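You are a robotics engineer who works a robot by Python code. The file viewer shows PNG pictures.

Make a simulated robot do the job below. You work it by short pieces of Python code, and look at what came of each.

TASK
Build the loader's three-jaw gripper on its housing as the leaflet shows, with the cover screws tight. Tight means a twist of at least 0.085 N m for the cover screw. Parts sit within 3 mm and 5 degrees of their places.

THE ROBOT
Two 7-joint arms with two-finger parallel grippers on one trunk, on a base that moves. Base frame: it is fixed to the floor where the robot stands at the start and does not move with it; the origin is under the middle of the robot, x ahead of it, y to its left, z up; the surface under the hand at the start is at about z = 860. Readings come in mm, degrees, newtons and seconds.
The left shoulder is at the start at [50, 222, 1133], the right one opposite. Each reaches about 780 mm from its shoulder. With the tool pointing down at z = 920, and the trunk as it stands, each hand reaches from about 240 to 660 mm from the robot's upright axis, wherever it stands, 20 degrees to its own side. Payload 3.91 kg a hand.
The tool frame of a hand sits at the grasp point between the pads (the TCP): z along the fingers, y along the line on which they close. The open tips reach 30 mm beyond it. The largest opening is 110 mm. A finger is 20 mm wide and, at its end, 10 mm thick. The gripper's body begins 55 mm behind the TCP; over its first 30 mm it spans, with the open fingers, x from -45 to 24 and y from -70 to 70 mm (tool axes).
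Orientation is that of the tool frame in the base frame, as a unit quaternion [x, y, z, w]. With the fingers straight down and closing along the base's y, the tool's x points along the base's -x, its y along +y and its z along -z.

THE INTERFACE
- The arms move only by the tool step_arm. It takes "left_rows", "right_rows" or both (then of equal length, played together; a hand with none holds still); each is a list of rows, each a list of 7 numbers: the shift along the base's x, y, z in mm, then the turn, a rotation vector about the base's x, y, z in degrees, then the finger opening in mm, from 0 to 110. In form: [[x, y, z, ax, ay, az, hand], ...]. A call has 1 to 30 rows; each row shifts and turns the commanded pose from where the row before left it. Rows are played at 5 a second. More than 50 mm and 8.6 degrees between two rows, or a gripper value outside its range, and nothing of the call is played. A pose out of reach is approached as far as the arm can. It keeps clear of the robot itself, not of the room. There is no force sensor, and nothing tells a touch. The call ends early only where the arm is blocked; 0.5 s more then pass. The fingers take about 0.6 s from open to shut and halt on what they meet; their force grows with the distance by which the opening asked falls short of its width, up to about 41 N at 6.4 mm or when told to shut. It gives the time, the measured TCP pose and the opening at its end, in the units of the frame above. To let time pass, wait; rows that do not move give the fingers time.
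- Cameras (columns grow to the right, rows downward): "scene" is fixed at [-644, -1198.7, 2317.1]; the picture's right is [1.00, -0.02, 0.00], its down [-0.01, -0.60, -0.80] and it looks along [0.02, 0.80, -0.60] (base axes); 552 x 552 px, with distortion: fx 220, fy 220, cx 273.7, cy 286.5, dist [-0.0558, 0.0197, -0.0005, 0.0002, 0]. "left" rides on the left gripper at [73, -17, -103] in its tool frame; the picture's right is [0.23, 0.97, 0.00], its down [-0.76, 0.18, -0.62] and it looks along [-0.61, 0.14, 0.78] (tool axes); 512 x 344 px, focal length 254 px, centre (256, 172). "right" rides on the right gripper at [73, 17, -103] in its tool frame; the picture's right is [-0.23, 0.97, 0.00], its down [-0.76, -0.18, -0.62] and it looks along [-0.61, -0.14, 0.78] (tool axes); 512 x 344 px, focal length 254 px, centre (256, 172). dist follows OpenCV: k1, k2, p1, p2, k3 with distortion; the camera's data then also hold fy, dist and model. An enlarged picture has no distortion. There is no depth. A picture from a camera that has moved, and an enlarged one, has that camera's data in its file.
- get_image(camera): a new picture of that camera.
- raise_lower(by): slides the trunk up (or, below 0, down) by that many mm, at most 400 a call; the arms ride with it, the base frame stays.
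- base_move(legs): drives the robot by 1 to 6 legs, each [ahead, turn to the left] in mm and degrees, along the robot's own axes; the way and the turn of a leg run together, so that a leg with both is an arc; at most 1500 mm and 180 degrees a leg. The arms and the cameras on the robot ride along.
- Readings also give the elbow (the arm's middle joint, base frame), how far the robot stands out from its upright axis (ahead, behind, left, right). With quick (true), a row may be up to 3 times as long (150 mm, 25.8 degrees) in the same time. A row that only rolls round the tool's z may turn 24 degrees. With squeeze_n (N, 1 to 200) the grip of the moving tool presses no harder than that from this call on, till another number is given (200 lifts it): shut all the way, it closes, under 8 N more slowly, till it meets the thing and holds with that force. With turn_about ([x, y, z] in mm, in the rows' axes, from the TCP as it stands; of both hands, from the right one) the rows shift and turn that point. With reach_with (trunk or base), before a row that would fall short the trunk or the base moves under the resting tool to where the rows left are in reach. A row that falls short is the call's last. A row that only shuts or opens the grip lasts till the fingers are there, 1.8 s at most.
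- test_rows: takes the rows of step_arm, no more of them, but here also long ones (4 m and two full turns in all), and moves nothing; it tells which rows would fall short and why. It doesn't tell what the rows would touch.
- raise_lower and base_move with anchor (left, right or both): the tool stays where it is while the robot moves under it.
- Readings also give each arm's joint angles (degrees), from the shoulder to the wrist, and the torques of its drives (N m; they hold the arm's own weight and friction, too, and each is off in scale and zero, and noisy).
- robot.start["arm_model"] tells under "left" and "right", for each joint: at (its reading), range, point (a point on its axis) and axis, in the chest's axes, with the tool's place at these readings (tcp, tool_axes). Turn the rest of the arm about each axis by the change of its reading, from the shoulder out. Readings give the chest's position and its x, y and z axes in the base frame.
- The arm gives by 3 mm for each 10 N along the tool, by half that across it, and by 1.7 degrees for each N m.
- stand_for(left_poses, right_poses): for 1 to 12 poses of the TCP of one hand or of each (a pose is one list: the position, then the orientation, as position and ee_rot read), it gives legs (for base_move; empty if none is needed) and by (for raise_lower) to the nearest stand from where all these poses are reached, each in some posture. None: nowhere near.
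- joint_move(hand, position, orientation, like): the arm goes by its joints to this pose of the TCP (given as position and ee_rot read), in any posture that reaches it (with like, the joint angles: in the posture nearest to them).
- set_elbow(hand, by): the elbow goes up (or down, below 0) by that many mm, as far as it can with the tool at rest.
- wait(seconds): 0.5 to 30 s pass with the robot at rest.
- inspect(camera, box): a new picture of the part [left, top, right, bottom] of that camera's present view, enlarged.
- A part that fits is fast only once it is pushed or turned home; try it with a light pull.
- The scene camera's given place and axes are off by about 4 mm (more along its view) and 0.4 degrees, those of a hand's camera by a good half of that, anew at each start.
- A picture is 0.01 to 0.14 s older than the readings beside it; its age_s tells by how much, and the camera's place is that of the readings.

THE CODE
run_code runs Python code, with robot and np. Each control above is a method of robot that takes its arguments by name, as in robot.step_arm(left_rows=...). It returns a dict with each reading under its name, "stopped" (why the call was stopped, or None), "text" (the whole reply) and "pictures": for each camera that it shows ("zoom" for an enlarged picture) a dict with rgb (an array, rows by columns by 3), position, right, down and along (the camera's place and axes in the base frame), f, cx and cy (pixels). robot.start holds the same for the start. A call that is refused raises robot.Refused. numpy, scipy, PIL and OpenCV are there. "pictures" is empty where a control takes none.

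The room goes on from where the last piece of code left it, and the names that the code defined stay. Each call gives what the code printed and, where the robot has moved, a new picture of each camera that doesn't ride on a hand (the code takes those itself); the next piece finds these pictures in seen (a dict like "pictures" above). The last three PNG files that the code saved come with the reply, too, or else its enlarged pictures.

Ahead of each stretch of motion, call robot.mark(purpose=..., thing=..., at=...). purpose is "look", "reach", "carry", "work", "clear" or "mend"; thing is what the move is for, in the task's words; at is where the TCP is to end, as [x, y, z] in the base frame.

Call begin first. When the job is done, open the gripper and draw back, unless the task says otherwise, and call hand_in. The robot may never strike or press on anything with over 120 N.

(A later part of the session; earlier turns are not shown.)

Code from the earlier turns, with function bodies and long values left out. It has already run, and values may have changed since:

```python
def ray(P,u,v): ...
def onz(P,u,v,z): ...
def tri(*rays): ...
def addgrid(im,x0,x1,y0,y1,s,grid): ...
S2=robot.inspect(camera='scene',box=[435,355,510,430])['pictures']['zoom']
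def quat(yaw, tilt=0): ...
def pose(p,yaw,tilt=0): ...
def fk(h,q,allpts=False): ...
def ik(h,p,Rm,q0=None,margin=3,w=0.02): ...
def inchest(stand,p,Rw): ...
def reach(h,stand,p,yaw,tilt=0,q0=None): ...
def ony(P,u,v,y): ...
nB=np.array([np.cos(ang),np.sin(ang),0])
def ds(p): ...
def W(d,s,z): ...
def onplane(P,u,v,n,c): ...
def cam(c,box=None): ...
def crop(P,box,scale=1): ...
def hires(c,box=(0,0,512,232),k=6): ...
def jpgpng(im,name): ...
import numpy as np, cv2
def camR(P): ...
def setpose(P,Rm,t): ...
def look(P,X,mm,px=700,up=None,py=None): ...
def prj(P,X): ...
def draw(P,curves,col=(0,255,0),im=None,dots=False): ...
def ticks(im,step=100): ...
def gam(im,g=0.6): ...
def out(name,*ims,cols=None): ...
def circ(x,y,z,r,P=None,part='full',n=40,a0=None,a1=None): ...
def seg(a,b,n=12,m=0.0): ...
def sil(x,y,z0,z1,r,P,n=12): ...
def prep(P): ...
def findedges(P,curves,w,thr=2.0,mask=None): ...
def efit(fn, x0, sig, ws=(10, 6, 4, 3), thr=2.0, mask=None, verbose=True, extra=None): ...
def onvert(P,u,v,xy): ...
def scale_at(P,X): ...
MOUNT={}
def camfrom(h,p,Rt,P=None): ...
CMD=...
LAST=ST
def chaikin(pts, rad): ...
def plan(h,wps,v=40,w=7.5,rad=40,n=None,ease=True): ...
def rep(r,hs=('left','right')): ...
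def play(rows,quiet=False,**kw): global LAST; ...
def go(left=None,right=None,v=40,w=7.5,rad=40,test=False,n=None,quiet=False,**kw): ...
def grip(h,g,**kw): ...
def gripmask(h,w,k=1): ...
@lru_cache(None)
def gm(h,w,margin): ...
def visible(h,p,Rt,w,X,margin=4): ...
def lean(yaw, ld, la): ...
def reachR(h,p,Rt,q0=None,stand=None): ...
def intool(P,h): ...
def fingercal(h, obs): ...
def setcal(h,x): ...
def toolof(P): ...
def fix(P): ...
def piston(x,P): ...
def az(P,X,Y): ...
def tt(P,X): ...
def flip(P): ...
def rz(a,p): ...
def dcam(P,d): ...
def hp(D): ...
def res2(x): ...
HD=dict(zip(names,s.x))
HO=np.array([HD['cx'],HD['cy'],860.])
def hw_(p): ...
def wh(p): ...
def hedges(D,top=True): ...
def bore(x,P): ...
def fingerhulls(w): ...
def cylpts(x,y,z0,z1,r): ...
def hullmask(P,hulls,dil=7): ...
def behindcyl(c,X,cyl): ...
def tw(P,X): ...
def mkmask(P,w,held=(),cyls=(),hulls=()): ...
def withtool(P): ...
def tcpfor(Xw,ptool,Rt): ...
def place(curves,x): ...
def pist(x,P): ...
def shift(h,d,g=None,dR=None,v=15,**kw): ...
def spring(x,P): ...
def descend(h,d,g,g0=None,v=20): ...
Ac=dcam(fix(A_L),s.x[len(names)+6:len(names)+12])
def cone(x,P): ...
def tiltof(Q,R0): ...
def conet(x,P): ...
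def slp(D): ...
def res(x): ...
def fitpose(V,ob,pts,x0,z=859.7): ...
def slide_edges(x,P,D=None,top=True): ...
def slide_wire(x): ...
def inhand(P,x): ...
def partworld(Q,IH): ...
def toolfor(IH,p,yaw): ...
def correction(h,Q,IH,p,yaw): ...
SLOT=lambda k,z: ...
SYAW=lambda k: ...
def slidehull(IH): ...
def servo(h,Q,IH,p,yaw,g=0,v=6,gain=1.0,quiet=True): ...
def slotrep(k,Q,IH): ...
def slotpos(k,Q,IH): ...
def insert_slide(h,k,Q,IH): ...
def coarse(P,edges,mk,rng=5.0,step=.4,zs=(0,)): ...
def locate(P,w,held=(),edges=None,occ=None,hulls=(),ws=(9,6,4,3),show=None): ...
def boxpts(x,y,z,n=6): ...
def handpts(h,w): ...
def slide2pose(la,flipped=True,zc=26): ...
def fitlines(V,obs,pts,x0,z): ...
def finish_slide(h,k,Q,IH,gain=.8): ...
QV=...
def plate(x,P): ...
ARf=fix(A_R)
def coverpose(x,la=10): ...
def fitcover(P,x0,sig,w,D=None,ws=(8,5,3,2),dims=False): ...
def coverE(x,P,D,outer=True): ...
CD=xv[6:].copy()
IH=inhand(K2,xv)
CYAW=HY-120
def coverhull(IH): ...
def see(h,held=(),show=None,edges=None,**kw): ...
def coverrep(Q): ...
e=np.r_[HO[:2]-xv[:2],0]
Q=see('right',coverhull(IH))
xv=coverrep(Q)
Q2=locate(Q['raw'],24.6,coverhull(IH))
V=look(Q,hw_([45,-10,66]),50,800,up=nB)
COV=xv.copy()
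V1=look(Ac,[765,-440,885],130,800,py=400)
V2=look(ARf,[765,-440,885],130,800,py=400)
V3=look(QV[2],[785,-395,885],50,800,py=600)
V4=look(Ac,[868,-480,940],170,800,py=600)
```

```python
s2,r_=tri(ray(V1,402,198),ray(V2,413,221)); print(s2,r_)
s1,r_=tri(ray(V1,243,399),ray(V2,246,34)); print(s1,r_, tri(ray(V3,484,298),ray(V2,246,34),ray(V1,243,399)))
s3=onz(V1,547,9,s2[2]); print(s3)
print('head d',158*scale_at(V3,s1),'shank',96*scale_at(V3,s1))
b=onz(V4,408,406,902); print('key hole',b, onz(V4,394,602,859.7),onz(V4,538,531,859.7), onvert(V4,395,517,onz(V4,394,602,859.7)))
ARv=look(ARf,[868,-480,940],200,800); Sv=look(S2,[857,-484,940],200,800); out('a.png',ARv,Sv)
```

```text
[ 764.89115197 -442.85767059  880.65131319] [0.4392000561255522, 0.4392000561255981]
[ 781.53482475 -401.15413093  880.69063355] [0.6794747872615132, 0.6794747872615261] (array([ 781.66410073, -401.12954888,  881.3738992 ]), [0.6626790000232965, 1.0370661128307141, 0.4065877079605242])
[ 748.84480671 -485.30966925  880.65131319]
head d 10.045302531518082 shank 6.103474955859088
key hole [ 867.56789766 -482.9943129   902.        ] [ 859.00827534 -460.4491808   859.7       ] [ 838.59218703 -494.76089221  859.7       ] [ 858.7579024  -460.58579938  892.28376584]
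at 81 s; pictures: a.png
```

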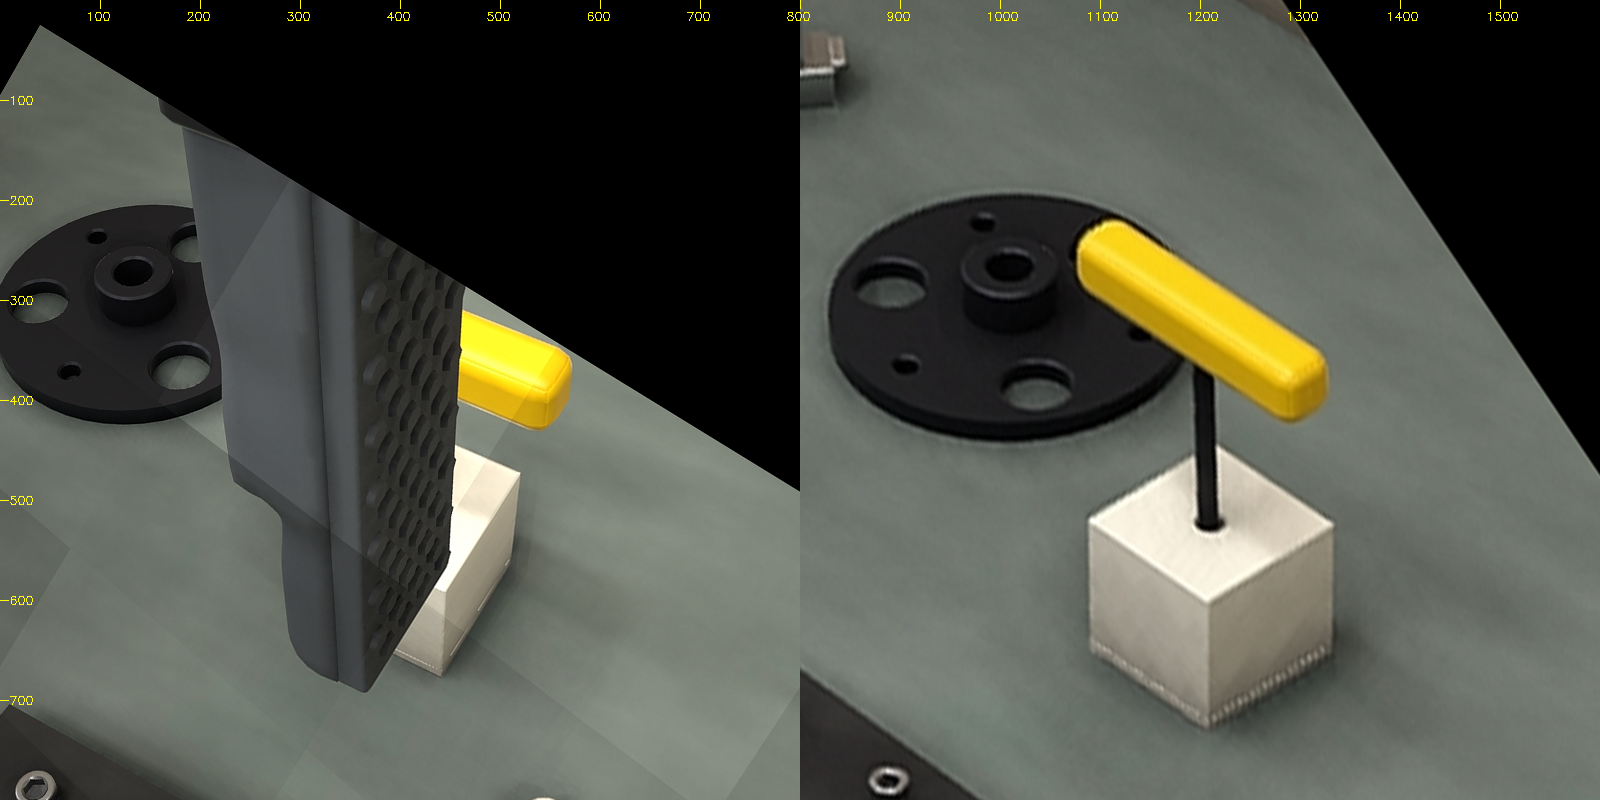

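```python
SCR=[np.array([781.6,-401.1,881.]),np.array([764.9,-442.9,881.]),np.array([748.5,-485,881.])]
robot.mark(purpose='clear',thing='cover',at=[723,-211.5,1010])
play({'right':[[0,0,6.5,0,0,0,0],[0,0,0,0,0,0,32]]},quiet=True)
grip('right',32,quiet=True)
p0=CMD['right'][0].copy()
robot.mark(purpose='reach',thing='first cover screw',at=[781.6,-401.1,906])
go(right=[(p0+[0,0,50],None,32),([750,-300,1000],quat(-150),28),(SCR[0]+[-1.5,-.5,75],quat(-111.5),24),(SCR[0]+[-1.5,-.5,47],quat(-111.5),24)],rad=30,w=8.3)
M1=fix(hires('right',(190,50,320,190))); print(M1['tp'])
V=look(M1,SCR[0]-[0,0,4],36,720); out('a.png',gam(V['rgb'],.8))
```

```text
right pos [780.5, -402.1, 928.1] err [0.4, -0.5, 0.1] rot err [-0.09, -0.06, -0.1] grip 23.7 
   q [88.9, 40.7, -91.7, 97.4, -91.3, 87.8, -32.6] tau [9.9, 0.08, 8.22, 0.04, 0.12, 0.06, -0.09] elbow [532.0, -557.7, 1132.3]
t 85.5 chest [410.5, -76.1, 1134.3] stopped None
[ 779.92095228 -402.63193509  929.48078274]
at 85 s; pictures: scene, a.png
```

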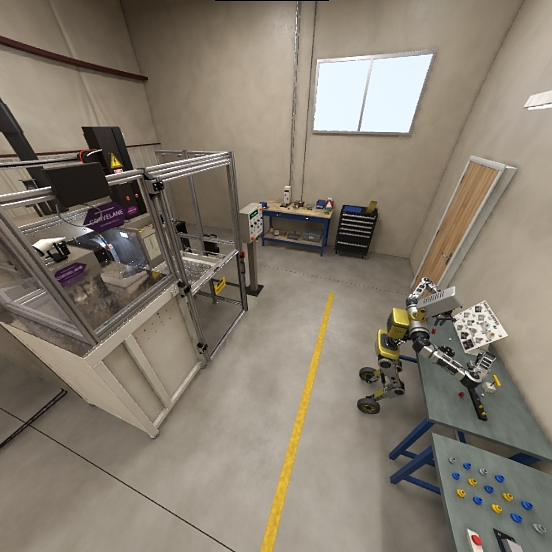

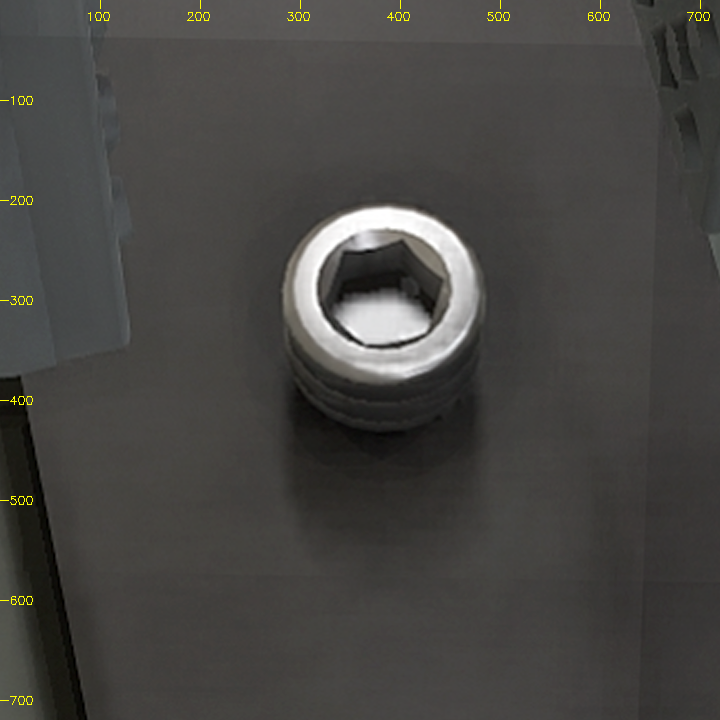

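```python
def headE(x,P,rim=3.25):
    A=az(P,x[0],x[1])
    return [circ(x[0],x[1],x[2],rim,n=24),circ(x[0],x[1],x[2]-.55,4.98,a0=A+80,a1=A+280,n=24)]
t=onz(V,384,288,881.5); 
xs=efit(lambda x:[(M1,headE(x,M1,x[3]))],[*t,3.25],[1,1,0,.3],ws=(4,3,2)); RIM=xs[3]
img=draw(V,headE(xs,V,RIM),dots=True)
descend('right',[xs[0]-M1['tp'][0],xs[1]-M1['tp'][1],(881.2-5.2+30)-928.8],20,v=12)
grip('right',0)
M2=fix(hires('right',(210,100,300,180))); print(M2['tp'])
V=look(M2,xs[:3]-[0,0,4],36,720); out('a.png',img,gam(V['rgb'],.8))
```

```text
fit [779.64, -401.9, 881.5, 3.3] sd [0.04, 0.05, 0.0, 0.04] n 44 / 48 med px 0.22
right pos [781.0, -401.4, 905.9] err [1.2, -0.5, 0.7] rot err [-0.09, -0.06, -0.01] grip 20.3 
   q [86.6, 40.4, -92.8, 97.2, -93.3, 85.5, -32.6] tau [9.63, 1.04, 7.96, 0.18, -0.06, -0.11, -0.03] elbow [536.3, -552.6, 1122.5]
t 86.6 chest [410.5, -76.1, 1134.2] stopped None
right pos [781.0, -401.6, 905.8] err [1.2, -0.7, 0.6] rot err [-0.09, -0.06, -0.01] grip 9.0 
   q [86.6, 40.4, -92.8, 97.2, -93.3, 85.5, -32.6] tau [10.03, 0.07, 8.25, 0.23, 0.06, 0.02, -0.04] elbow [536.3, -552.6, 1122.5]
t 87.1 chest [410.5, -76.1, 1134.2] stopped None
[ 778.54210775 -402.83733221  905.01976561]
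at 87 s; pictures: scene, a.png
```

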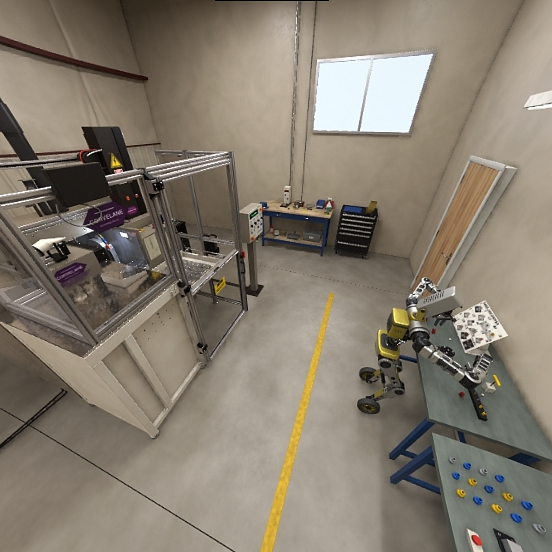

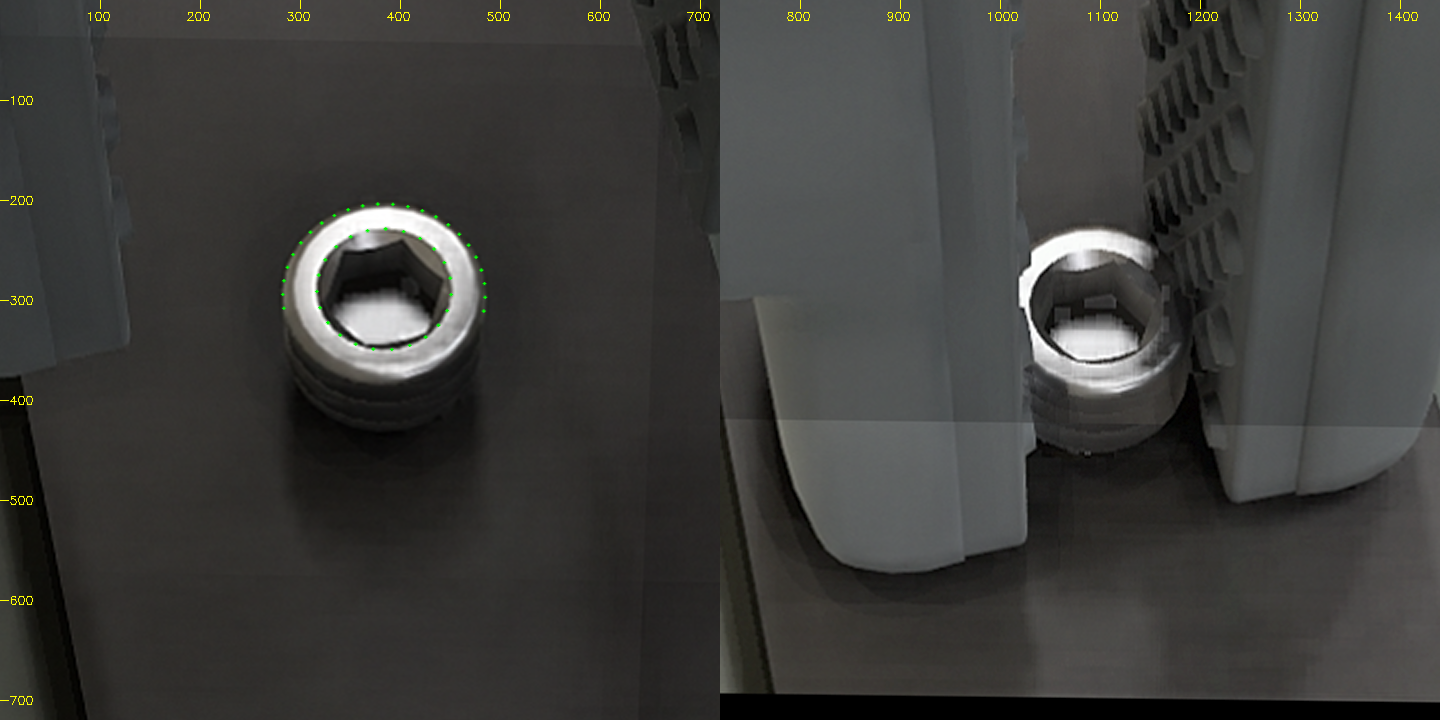

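```python
def headinhand(P,uv,V,ztool):
    o,d=ray(V,*uv); o=tt(P,o); d=P['tR'].T@d; return o+d*(ztool-o[2])/d[2]
HT=headinhand(M2,(376,306),V,24.2); print(HT)
HOLE=[hw_(rz(a_,[37,0,71.8])) for a_ in(-60,60,180)]
for k in range(3):
    for yaw in(40,50): print(k,yaw,reachR('right',HOLE[k]+[0,0,35],quat(yaw),[95,20,-90,110,-85,90,-150])[0].round())
robot.mark(purpose='carry',thing='first cover screw',at=[float(a) for a in HOLE[0]+[0,0,36]])
p0=CMD['right'][0].copy(); Rt=quat(42); tp=HOLE[0]+[0,0,52]-Rt.apply([HT[0],HT[1],0])-[1,1,.5]
go(right=[(p0+[0,0,35],None,0),(p0+[0,15,95],quat(-85),0),(tp+[0,-15,25],quat(30),0),(tp,Rt,0)],rad=25,w=8.3)
EDG2=[hw_(e) for e in hedges(HD,top=False)]
OCC=[(HO[0],HO[1],865,931.5,50.5),(HO[0],HO[1],930,948,13.5)]+[(*SLOT(k,0)[:2],930,945,9) for k in range(3)]
shull=[cylpts(HT[0],0,23,47,6)]
Q=see('right',shull,edges=EDG2)
xv=efit(lambda x:[(Q,coverE(x,Q,CD))],COV,[1,1,1,.3,.3,1],ws=(6,3,2),thr=.6,mask=mkmask(Q,9,shull,[(HO[0],HO[1],930,945.5,12.5)]+OCC[2:])); print(wh(xv[:3]),xv[5]-CYAW)
V=look(Q,HOLE[0]+[0,0,14],40,800); c=tw(Q,HT); print(wh(c),wh(HOLE[0]))
V2=look(Q,[HO[0],HO[1],925],140,800)
out('a.png',draw(V,[circ(*HOLE[0],4.16),circ(c[0],c[1],c[2],RIM),circ(c[0],c[1],c[2]-18,3),circ(c[0],c[1],c[2]-22,3)],im=gam(V['rgb'],.7),dots=True),gam(V2['rgb'],.7))
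```

```text
[ 0.38020175 -0.31390957 24.2       ]
0 40 [  95.   25.  -90.  112.  -85.   90. -154.]
0 50 [  94.   25.  -90.  112.  -86.   90. -164.]
1 40 [  95.   13.  -90.  103.  -85.   90. -151.]
1 50 [  94.   13.  -90.  103.  -86.   90. -161.]
2 40 [  95.   19.  -90.  119.  -85.   89. -141.]
2 50 [  95.   19.  -90.  119.  -85.   90. -151.]
right pos [729.9, -250.5, 985.2] err [-1.6, -1.4, 1.9] rot err [0.11, 0.04, -0.06] grip 9.0 
   q [92.3, 25.4, -84.0, 112.0, -85.4, 95.6, -156.0] tau [8.93, 0.18, 8.28, -0.25, -0.04, -0.02, 0.01] elbow [596.4, -503.2, 1144.5]
t 91.8 chest [409.2, -76.3, 1129.9] stopped None
fit [0.31, 1.06, 1.44, -0.11, -0.02, -0.11] sd [0.26, 0.16, 0.12, 0.04, 0.07, 0.02] n 187 / 322 med px 0.30
fit [727.12, -211.36, 925.97, 0.09, 0.08, -141.62] sd [0.05, 0.1, 0.17, 0.11, 0.1, 0.06] n 122 / 232 med px 0.26
[-0.11874177  0.61468091 65.96971499] -0.07689136431102384
[ 17.71488504 -33.87118008 100.35723491] [ 18.5        -32.04293994  71.8       ]
at 92 s; pictures: scene, a.png
```

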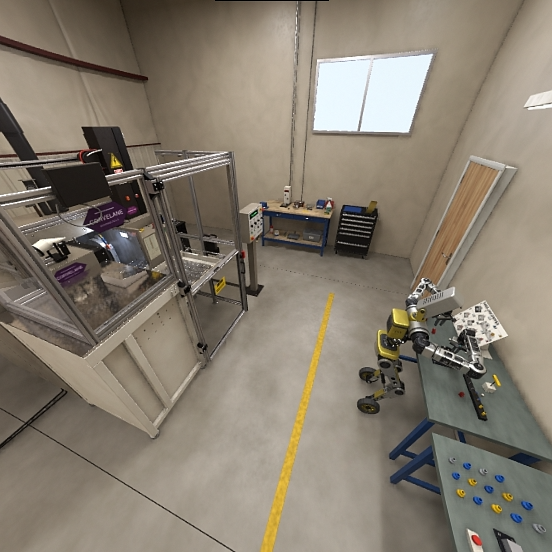

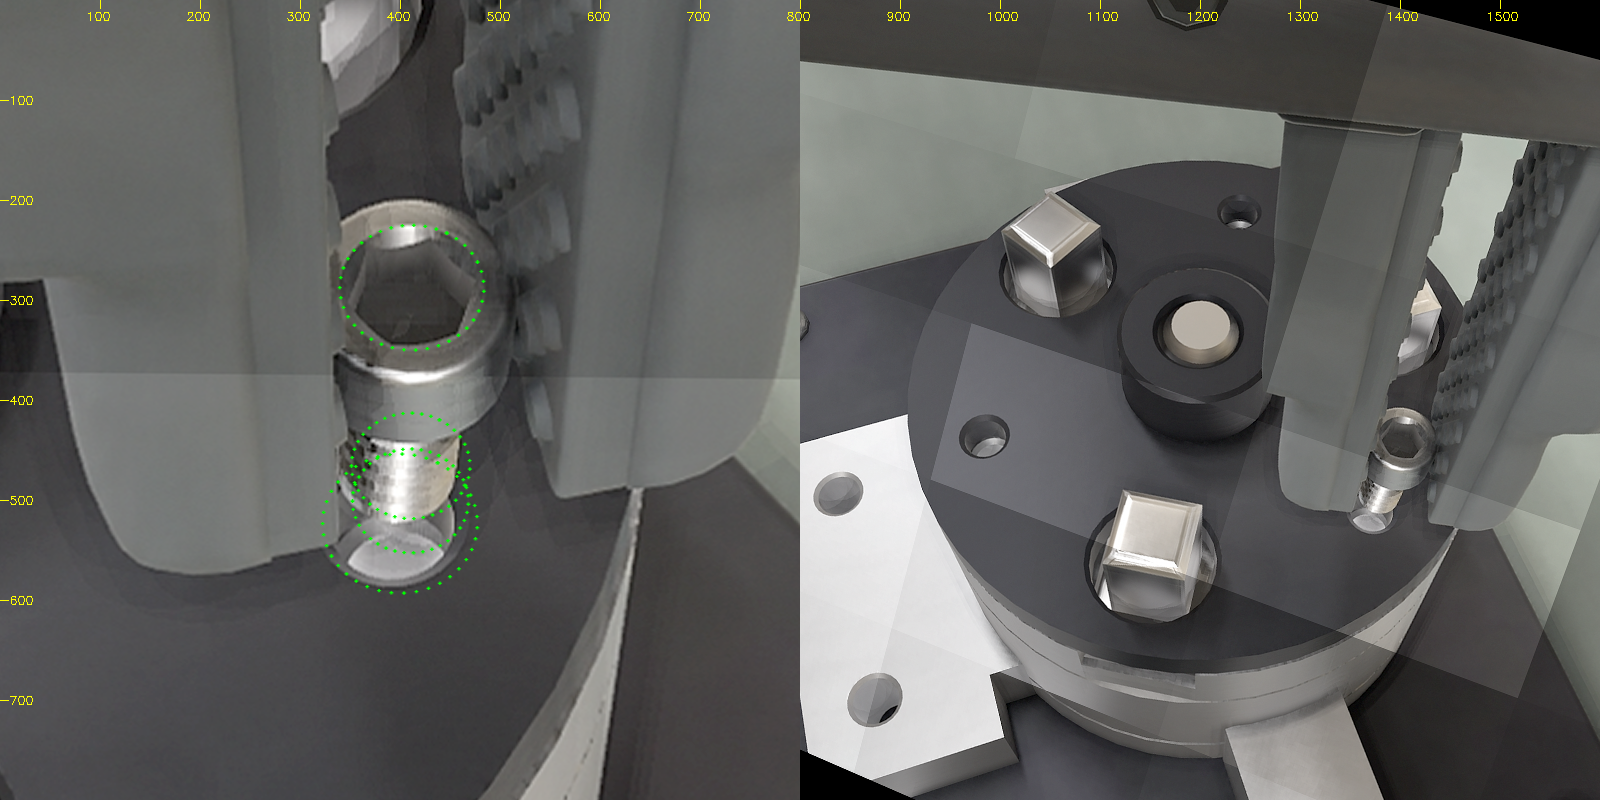

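```python
TIP=tt(Q,c+[0,0,-18.3]-0.67*V['right']); print(TIP)
def holeof(xv,k): return place([np.array([rz([-60,60,180][k]+120,[37,0,5.8])])],xv)[0][0]
def see2(h,held,extra_occ=()):
    Q=see(h,held,edges=EDG2,occ=OCC+list(extra_occ))
    xv=efit(lambda x:[(Q,coverE(x,Q,CD))],COV,[1,1,.5,.2,.2,1],ws=(7,4,2),thr=.6,mask=mkmask(Q,LAST[h+'_gripper_width'],held,[(HO[0],HO[1],930,945.5,12.5)]+OCC[2:]+list(extra_occ)),verbose=False)
    print('cover',wh(xv[:3]).round(2),round(xv[5]-CYAW,2)); return Q,xv
aim=(holeof(xv,0)*2+HOLE[0])/3; print(wh(aim))
d=aim+[0,0,2]-tw(Q,TIP); d[:2]*=.85; shift('right',d,g=0,v=5,quiet=True)
Q,xv=see2('right',shull); aim=(holeof(xv,0)*2+HOLE[0])/3; e=tw(Q,TIP)-aim; print('tip - hole',e)
V=look(Q,HOLE[0]+[0,0,10],40,700); out('a.png',draw(V,[circ(*holeof(xv,0),4.16),circ(*tw(Q,TIP),2.6),circ(*tw(Q,HT),RIM)],im=gam(V['rgb'],.7),dots=True))
```

```text
[ 0.2610015   0.35331408 42.49971322]
[ 18.39941279 -31.65307315  71.73775872]
fit [0.91, 0.52, 1.15, -0.2, -0.05, -0.06] sd [0.25, 0.15, 0.11, 0.04, 0.07, 0.02] n 183 / 322 med px 0.32
cover [-0.09  0.61 65.98] -0.08
tip - hole [ 0.497275   -0.23473208  2.65438702]
at 93 s; pictures: scene, a.png
```

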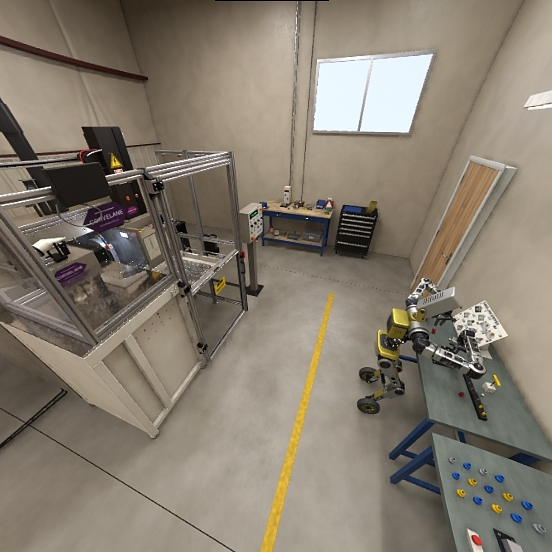

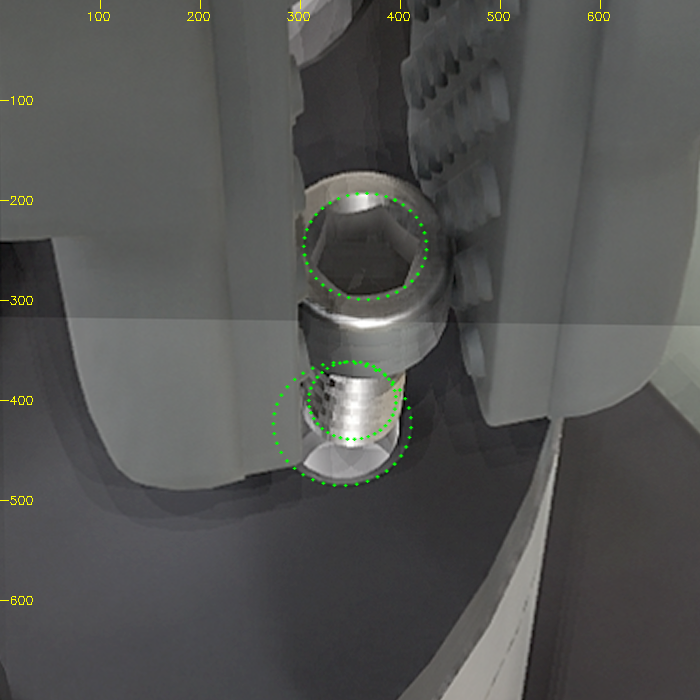

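```python
p0=CMD['right'][0].copy(); tau0=np.array(LAST['right_joint torques']); z0=Q['tp'][2]
go(right=[(p0+[-.3,.15,-1.5],None,0),(p0+[-.5,.2,-12.5],None,0)],v=3.5,rad=.5)
Q,xv=see2('right',shull); print('moved',Q['tp'][2]-z0,'head top over cover',tw(Q,HT)-holeof(xv,0))
V=look(Q,HOLE[0]+[0,0,6],40,700); out('a.png',draw(V,[circ(*holeof(xv,0),4.16),circ(*tw(Q,HT),RIM)],im=gam(V['rgb'],.7),dots=True))
```

```text
right pos [732.5, -248.3, 964.5] err [-0.0, -0.5, 2.0] rot err [0.15, -0.07, -0.16] grip 9.0 
   q [90.4, 25.2, -85.7, 112.1, -88.2, 93.9, -155.8] tau [8.09, -0.28, 6.34, 0.39, 0.25, 0.22, 0.07] elbow [598.0, -502.1, 1131.8]
t 93.9 chest [409.3, -76.2, 1129.9] stopped None
fit [0.46, 0.58, 0.14, -0.13, -0.04, -0.04] sd [0.23, 0.14, 0.11, 0.04, 0.07, 0.02] n 182 / 322 med px 0.33
cover [-0.12  0.64 65.96] -0.09
moved -11.539660167510988 head top over cover [ 0.49776804 -0.35969765  9.48055481]
at 94 s; pictures: scene, a.png
```

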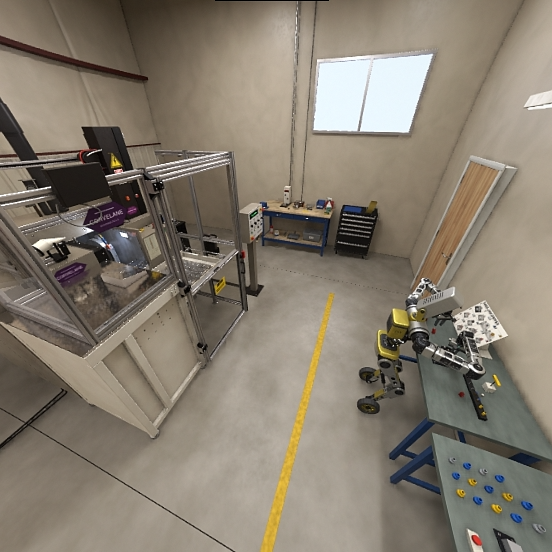

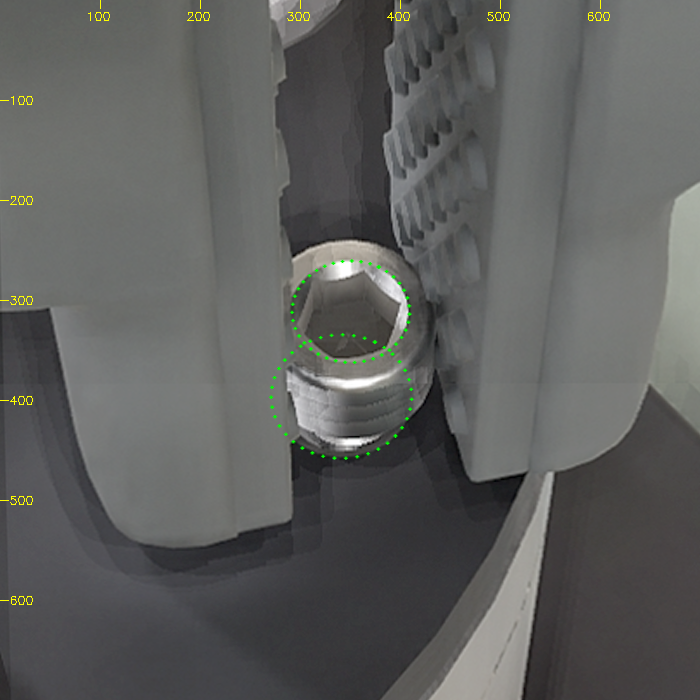

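```python
def roll(h,deg,g,step=23.5,quiet=True,**kw):
    n=int(np.ceil(abs(deg)/step)); wt=np.ones(n+1); wt[0]=wt[-1]=.5
    if n<3: wt=np.ones(n)
    rows=[[0,0,0,0,0,float(deg*w/wt.sum()),g] for w in wt]
    return play({h:rows},quiet=quiet,**kw)
robot.mark(purpose='work',thing='first cover screw',at=[float(a) for a in HOLE[0]+[0,0,30.5]])
print(robot.test_rows(right_rows=[[0,0,0,0,0,-23,0]]*14)['text'])
play({'right':[[-.2,.1,-1.2,0,0,0,0]]},quiet=True)
roll('right',-315,0,quiet=False)
Q,xv=see2('right',shull); print('head top over cover',tw(Q,HT)-holeof(xv,0))
V=look(Q,HOLE[0]+[0,0,6],40,700); out('a.png',draw(V,[circ(*holeof(xv,0),4.16),circ(*tw(Q,HT),RIM)],im=gam(V['rgb'],.7),dots=True))
```

```text
every row is in reach
right pos [731.7, -247.5, 964.2] err [-0.6, 0.2, 2.9] rot err [0.08, 0.08, 0.25] grip 9.0 
   q [94.1, 25.2, -90.7, 112.0, -86.0, 89.6, 158.5] tau [8.41, -0.18, 6.09, -0.02, -0.23, -0.26, 0.03] elbow [592.9, -501.3, 1152.6]
t 97.6 chest [410.2, -75.1, 1136.1] stopped None
fit [1.16, -0.55, -0.43, 0.13, -0.05, -0.08] sd [0.23, 0.2, 0.13, 0.06, 0.06, 0.03] n 154 / 296 med px 0.29
cover [-0.24  0.5  66.09] -0.16
head top over cover [ 0.35487896 -0.14528833  8.39494209]
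at 98 s; pictures: scene, a.png
```

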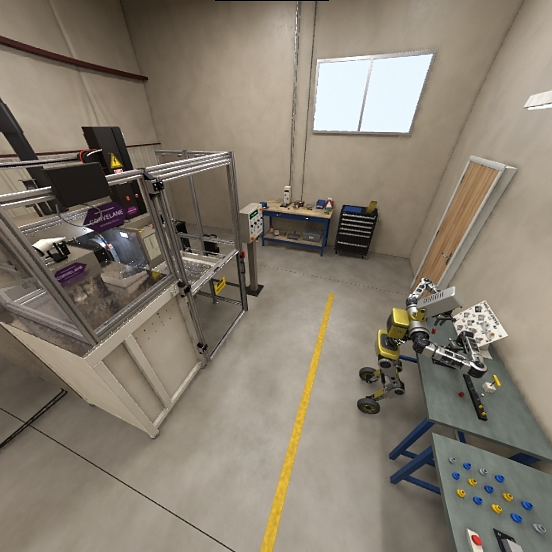

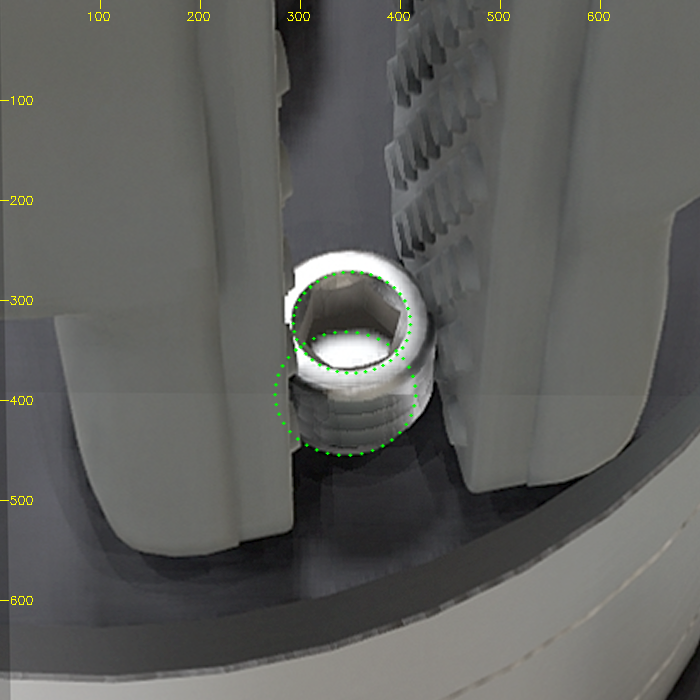

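```python
def hexangle(Q,c,z=0.9):
    # angle (mod 60, world) of the socket's corners, from the far wall's top edges
    best=[]
    g=prep(Q); A=az(Q,c[0],c[1])
    return None
def screwstate(Q,xv,k,w):
    hc=(holeof(xv,k)+HOLE[k]*[1,1,1])/2; hc[2]=holeof(xv,k)[2]
    return hc
def unwind(h,deg,dxy=(0,0),dz=2.5,g=16):
    play({h:[[0,0,dz,0,0,0,0],[dxy[0],dxy[1],0,0,0,0,g],[0,0,0,0,0,0,g]]},quiet=True); return roll(h,deg,g)
unwind('right',315)
Q,xv=see2('right',[],[(*HOLE[0][:2],930,942,5.5)]); rep(LAST,('right',))
hc=holeof(xv,0); print('tcp - hole',Q['tp']-hc)
xs=efit(lambda x:[(Q,headE(x,Q,RIM))],hc+[0,0,8.4],[.25,.25,2],ws=(8,4,3),mask=mkmask(Q,16)); print(xs-hc)
V=look(Q,HOLE[0]+[0,0,6],40,700); out('a.png',draw(V,headE(xs,V,RIM),im=gam(V['rgb'],.7),dots=True))
```

```text
fit [0.69, -0.08, 0.07, -0.06, -0.01, -0.14] sd [0.22, 0.13, 0.1, 0.04, 0.06, 0.02] n 184 / 322 med px 0.34
cover [-0.12  0.63 66.03] -0.08
right pos [731.4, -247.6, 964.1] err [-0.9, 0.1, 0.3] rot err [-0.26, 0.02, 0.2] grip 15.9 
   q [89.1, 25.0, -85.4, 112.1, -89.3, 94.3, -156.0] tau [9.02, -0.19, 7.89, 0.66, 0.09, 0.0, 0.02] elbow [597.0, -500.6, 1131.0]
t 101.9 chest [409.6, -76.4, 1135.8] stopped None
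tcp - hole [3.02163610e-02 4.50924228e-01 3.30634123e+01]
fit [732.76, -248.31, 940.61] sd [0.2, 0.12, 0.38] n 43 / 48 med px 0.20
[ 0.25372024 -0.34662896  8.84158693]
at 102 s; pictures: scene, a.png
```

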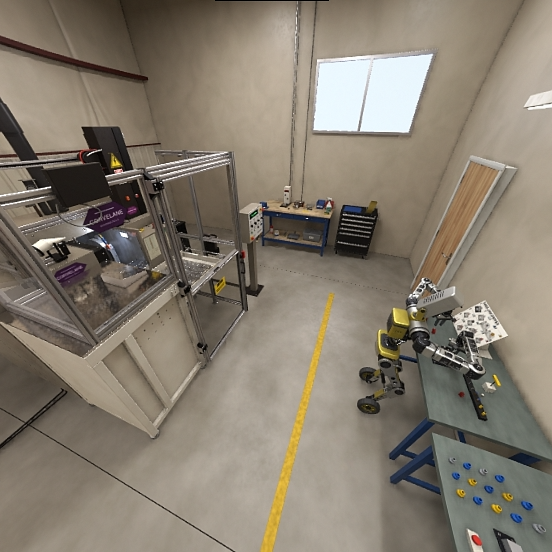

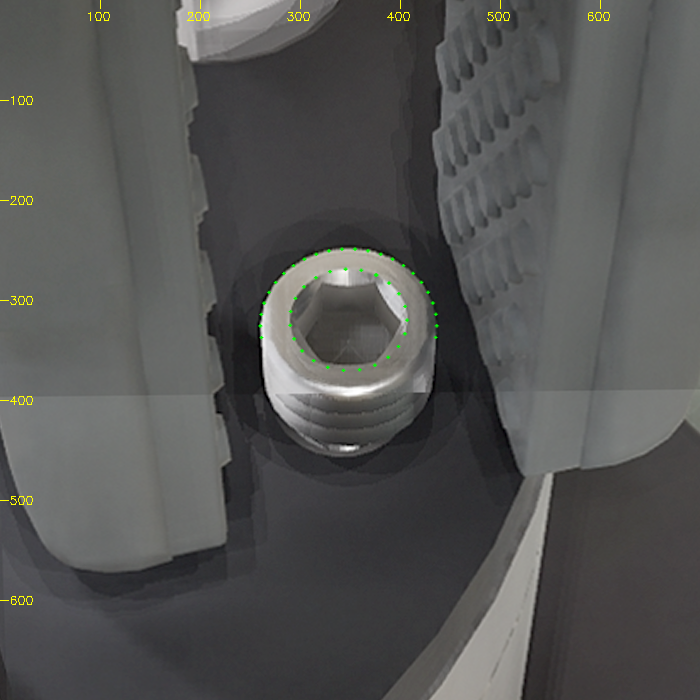

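```python
def turn(h,deg,dxy=(0,0),dz=0,press=1.5):
    if np.linalg.norm([*dxy,dz])>0: play({h:[[dxy[0],dxy[1],dz,0,0,0,CMD[h][2]]]},quiet=True)
    grip(h,0,quiet=True); A=cam(h,[214,110,299,167])
    play({h:[[0,0,-press,0,0,0,0]]},quiet=True); r=roll(h,-deg,0); B=cam(h,[214,110,299,167])
    print('grip',r[h+'_gripper_width'],'q7',r[h+'_joint angles'][6],'tau',r[h+'_joint torques'])
    return A,B
def inview(P):
    T=setpose(P,*MOUNT[P['cam']]); return gam(look(T,[0,0,25],18,360,up=np.array([0,0,-1.]))['rgb'],.7)
A,B=turn('right',315,(0.1,-.45))
Q,xv=see2('right',shull); print('tcp over cover',Q['tp']-holeof(xv,0))
out('a.png',inview(A),inview(B))
```

```text
grip 8.2 q7 159.0 tau [9.33, 0.46, 6.62, -0.77, -0.69, 0.12, 0.04]
fit [0.71, -1.21, 0.91, 0.12, -0.04, -0.07] sd [0.23, 0.19, 0.13, 0.06, 0.06, 0.03] n 154 / 296 med px 0.29
cover [-0.18  0.43 66.19] -0.11
tcp over cover [-0.08808779 -0.23738061 32.04989743]
at 107 s; pictures: scene, a.png
```

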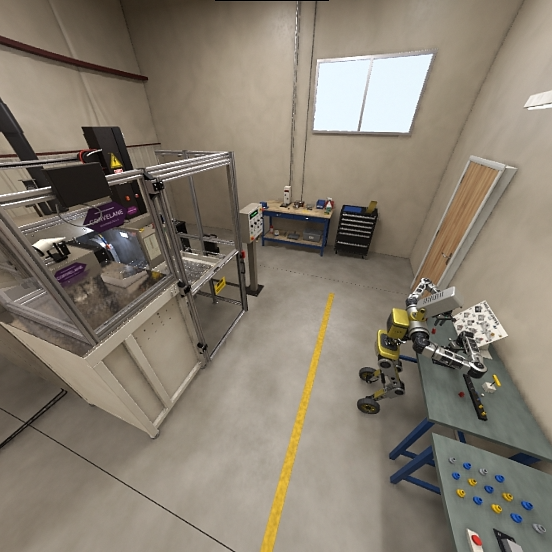

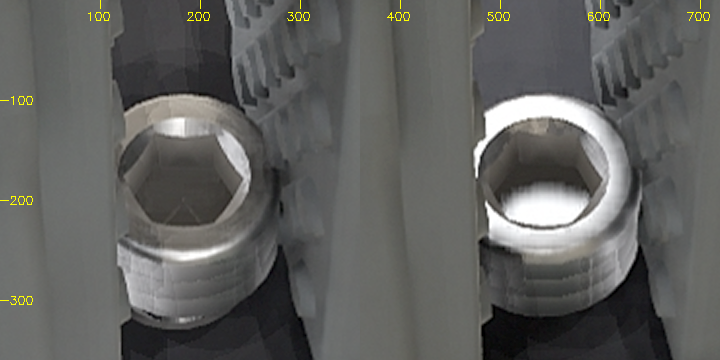

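```python
unwind('right',315,dz=.9)
A,B=turn('right',315,press=1.3)
Q,xv=see2('right',shull); print('tcp over cover',Q['tp']-holeof(xv,0))
hc=holeof(xv,0); xs=efit(lambda x:[(Q,headE(x,Q,RIM)[:1])],np.r_[HOLE[0][:2]+[.2,.1],hc[2]+7],[.1,.1,2],ws=(8,4,3)); print('head',xs-hc)
out('a.png',inview(A),inview(B))
```

```text
grip 8.4 q7 158.9 tau [9.66, -0.1, 8.09, -1.32, -0.49, -0.17, 0.06]
fit [1.6, -0.83, 0.95, 0.09, -0.1, 0.0] sd [0.23, 0.2, 0.13, 0.06, 0.06, 0.03] n 153 / 296 med px 0.20
cover [-0.16  0.67 66.01] -0.18
tcp over cover [-0.07320414 -0.7895695  31.82537279]
fit [732.56, -248.44, 939.06] sd [0.06, 0.1, 0.2] n 24 / 24 med px 0.60
head [ 0.1299224  -0.52783535  7.28409213]
at 115 s; pictures: scene, a.png
```

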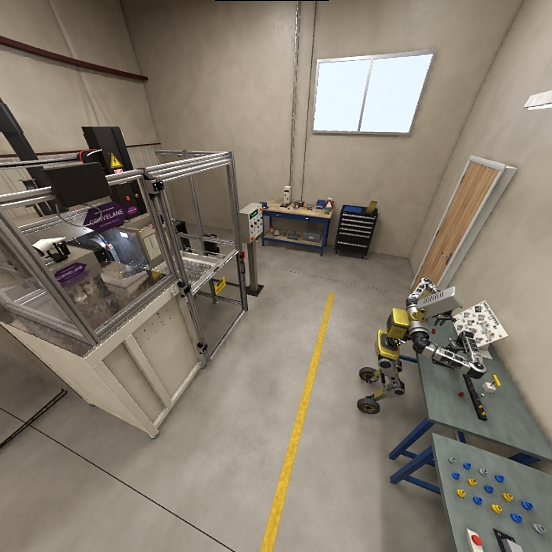

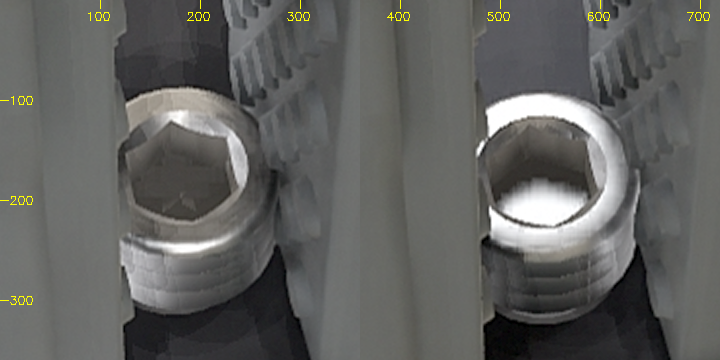

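```python
unwind('right',315,dz=.6,dxy=(.1,.2))
A,B=turn('right',315,press=1.3)
Q,xv=see2('right',shull); print('tcp over cover',Q['tp']-holeof(xv,0))
hc=holeof(xv,0); xs=efit(lambda x:[(Q,headE(x,Q,RIM)[:1])],np.r_[HOLE[0][:2]+[.2,.1],hc[2]+6.3],[.1,.1,2],ws=(8,4,3)); print('head',xs-hc)
V=look(Q,HOLE[0]+[0,0,6],30,360)
out('a.png',inview(A),inview(B),gam(V['rgb']))
```

```text
grip 8.4 q7 158.7 tau [8.87, 0.2, 6.93, -1.18, -0.44, 0.16, 0.04]
fit [0.9, -0.71, 0.01, 0.05, -0.14, 0.01] sd [0.23, 0.21, 0.13, 0.07, 0.07, 0.03] n 152 / 296 med px 0.20
cover [-0.34  0.84 65.78] -0.02
tcp over cover [-2.06723944e-02 -7.04751958e-01  3.19803768e+01]
fit [732.57, -248.44, 938.19] sd [0.06, 0.1, 0.19] n 24 / 24 med px 0.38
head [ 0.14806518 -0.76988882  6.60191847]
at 124 s; pictures: scene, a.png
```

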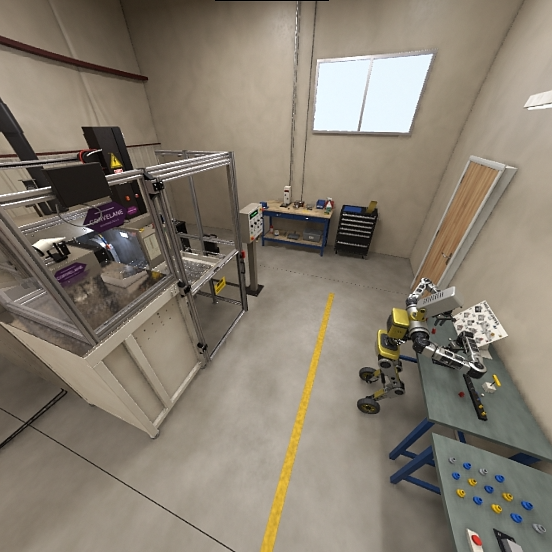

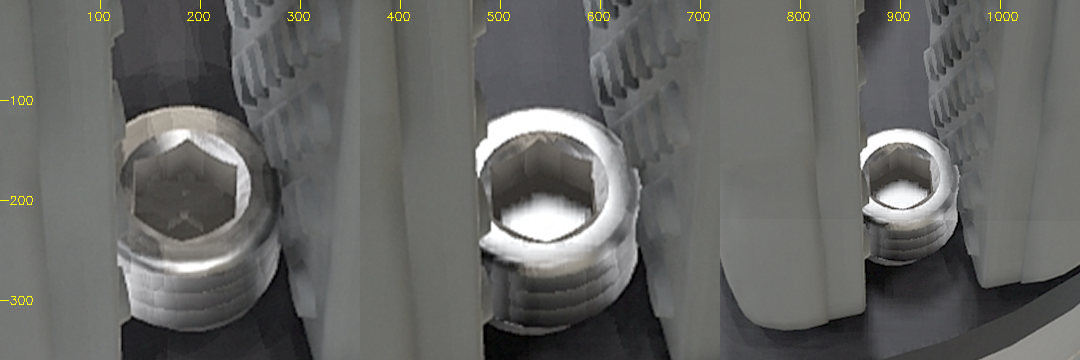

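```python
robot.mark(purpose='clear',thing='first cover screw',at=[732,-248,1010])
play({'right':[[0,0,.6,0,0,0,16],[0,0,0,0,0,0,16]]},quiet=True)
p0=CMD['right'][0].copy()
def yawof(h):
    m=CMD[h][1].as_matrix(); return np.degrees(np.arctan2(-m[1,0],-m[0,0]))
print(yawof('right'))
robot.mark(purpose='reach',thing='second cover screw',at=[764.9,-442.9,906])
go(right=[(p0+[0,0,45],quat(-255),18),([748,-340,1000],quat(-185),22),(SCR[1]+[-1.5,-.5,80],quat(-118),24),(SCR[1]+[-1.5,-.5,45],quat(-111.5),24)],
   left=[(CMD['left'][0]+[5,65,10],None,None)],rad=25,w=8.3)
def pick_screw(k):
    M1=fix(hires('right',(200,70,310,190))); zt=(M1['tp'][2]+LAST['right_position'][2])/2; zh=881.2+M1['tp'][2]-zt
    x0=SCR[k]*[1,1,0]+[0,0,zh]; d0=coarse(M1,headE(x0,M1,RIM),lambda P,UV,X:np.ones(len(X),bool),rng=4,step=.2)
    xs=efit(lambda x:[(M1,headE(x,M1,RIM))],x0-d0,[1,1,0],ws=(4,3,2))
    V=look(M1,xs-[0,0,4],30,400); img=draw(V,headE(xs,V,RIM),dots=True)
    return M1,xs,zt,img
M1,xs,zt,img=pick_screw(1); print(M1['tp'],zt); out('a.png',img)
```

```text
87.00000000000006
left pos [794.6, 97.5, 997.8] err [-2.4, 1.2, 2.8] rot err [-0.24, 0.09, -0.01] grip 36.2 
   q [120.2, 82.3, -108.2, 134.4, -78.8, 95.5, -20.4] tau [6.49, -4.13, 4.94, -1.28, -0.04, -0.27, -0.08] elbow [692.2, 367.7, 1155.2]
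right pos [762.5, -443.1, 926.8] err [-0.9, 0.3, 0.8] rot err [0.19, -0.28, 0.06] grip 23.4 
   q [85.2, 47.6, -86.3, 98.9, -93.1, 90.4, -38.5] tau [9.49, 0.62, 7.88, 0.67, 0.01, 0.02, 0.0] elbow [504.3, -571.2, 1114.5]
t 129.7 chest [409.2, -75.9, 1130.2] stopped None
fit [764.02, -444.01, 881.17] sd [0.05, 0.05, 0.0] n 43 / 48 med px 0.33
[ 762.74948948 -444.13714547  926.74509287] 926.772546434278
at 130 s; pictures: scene, a.png
```

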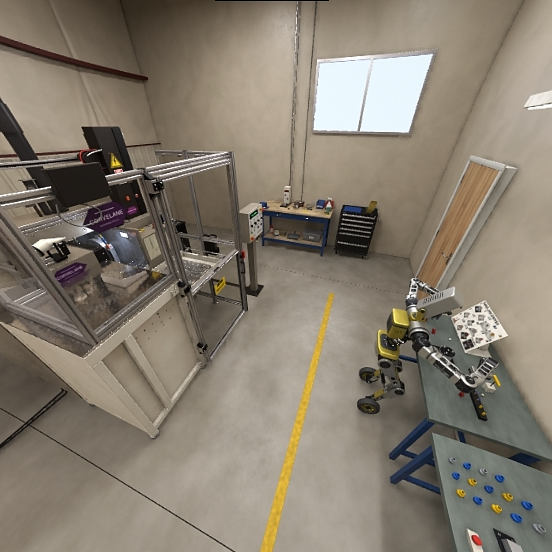

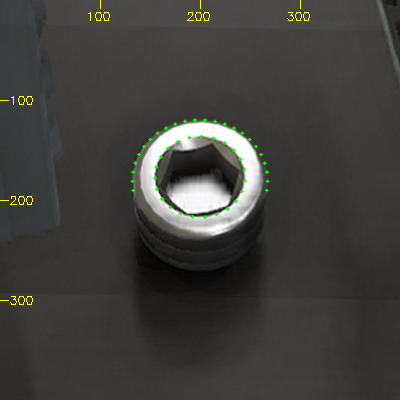

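```python
def grasp_screw(M1,xs,zt):
    descend('right',[xs[0]-M1['tp'][0],xs[1]-M1['tp'][1],(881.2-5.6+30)-zt],20,v=12)
    grip('right',0,quiet=True)
    M2=fix(hires('right',(214,110,299,167))); zt2=(M2['tp'][2]+LAST['right_position'][2])/2; print(LAST['right_gripper_width'],M2['tp'],zt2)
    x0=tw(M2,[0,0,zt2-881.2]); d0=coarse(M2,headE(x0,M2,RIM),lambda P,UV,X:np.ones(len(X),bool),rng=2,step=.15)
    x=efit(lambda x:[(M2,headE(x,M2,RIM)[:1]+[headE(x,M2,RIM)[1][6:18]])],x0-d0,[1,1,0],ws=(4,3,2))
    HT=tt(M2,x); print('head in tool',HT); return HT
def carry_screw(k,HT,yaw,via):
    p0=CMD['right'][0].copy(); Rt=quat(yaw); tp=HOLE[k]+[0,0,HT[2]+18.3+6]-Rt.apply([HT[0],HT[1],0])-[-.3,0,1.2]
    go(right=[(p0+[0,0,35],None,0),(p0+[0,25,98],quat(-88),0),(np.r_[tp[:2]+via,1005],quat(yaw-10),0),(tp,Rt,0)],rad=25,w=8.3)
HT=grasp_screw(M1,xs,zt)
robot.mark(purpose='carry',thing='second cover screw',at=[float(a) for a in HOLE[1]+[0,0,34]])
carry_screw(1,HT,50,[0,-12])
shull=[cylpts(HT[0],0,22,46,6)]; SOCC=[(*HOLE[0][:2],930,940,5.5)]
Q,xv=see2('right',shull,SOCC); c=tw(Q,HT); print(c-holeof(xv,1))
V=look(Q,c+[0,0,-12],36,720)
out('a.png',draw(V,[circ(*holeof(xv,1),4.16),circ(c[0],c[1],c[2],RIM),circ(c[0],c[1],c[2]-18.3,2.9)],im=gam(V['rgb'],.7),dots=True),gam(V['rgb'],.7))
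```

```text
right pos [765.3, -443.3, 906.0] err [0.6, -0.0, 1.2] rot err [0.19, -0.28, -0.01] grip 20.5 
   q [83.0, 47.2, -87.3, 98.0, -95.0, 88.0, -38.8] tau [9.17, -0.27, 8.25, 0.33, 0.0, -0.06, 0.01] elbow [504.0, -571.3, 1105.0]
t 130.6 chest [409.2, -76.0, 1130.2] stopped None
8.6 [ 764.3675551  -445.27121152  904.93660099] 905.4183004946947
fit [764.56, -443.22, 880.72] sd [0.06, 0.08, 0.0] n 29 / 36 med px 0.97
head in tool [ 1.89312948 -0.57942256 24.22448157]
right pos [757.2, -187.7, 980.3] err [0.1, -0.6, 1.2] rot err [-0.21, -0.1, 0.31] grip 8.6 
   q [89.2, 12.1, -82.2, 102.3, -89.3, 97.8, -161.1] tau [8.89, -0.31, 7.82, -0.37, -0.05, -0.03, -0.04] elbow [637.8, -447.3, 1133.3]
t 136.0 chest [410.0, -76.4, 1133.2] stopped None
fit [1.66, 0.32, 0.98, -0.07, -0.09, -0.07] sd [0.34, 0.23, 0.19, 0.06, 0.08, 0.05] n 93 / 322 med px 0.22
cover [-1.000e-02  1.400e-01  6.585e+01] 0.4
[ 1.06816463 -1.79928376 25.00913919]
at 136 s; pictures: scene, a.png
```

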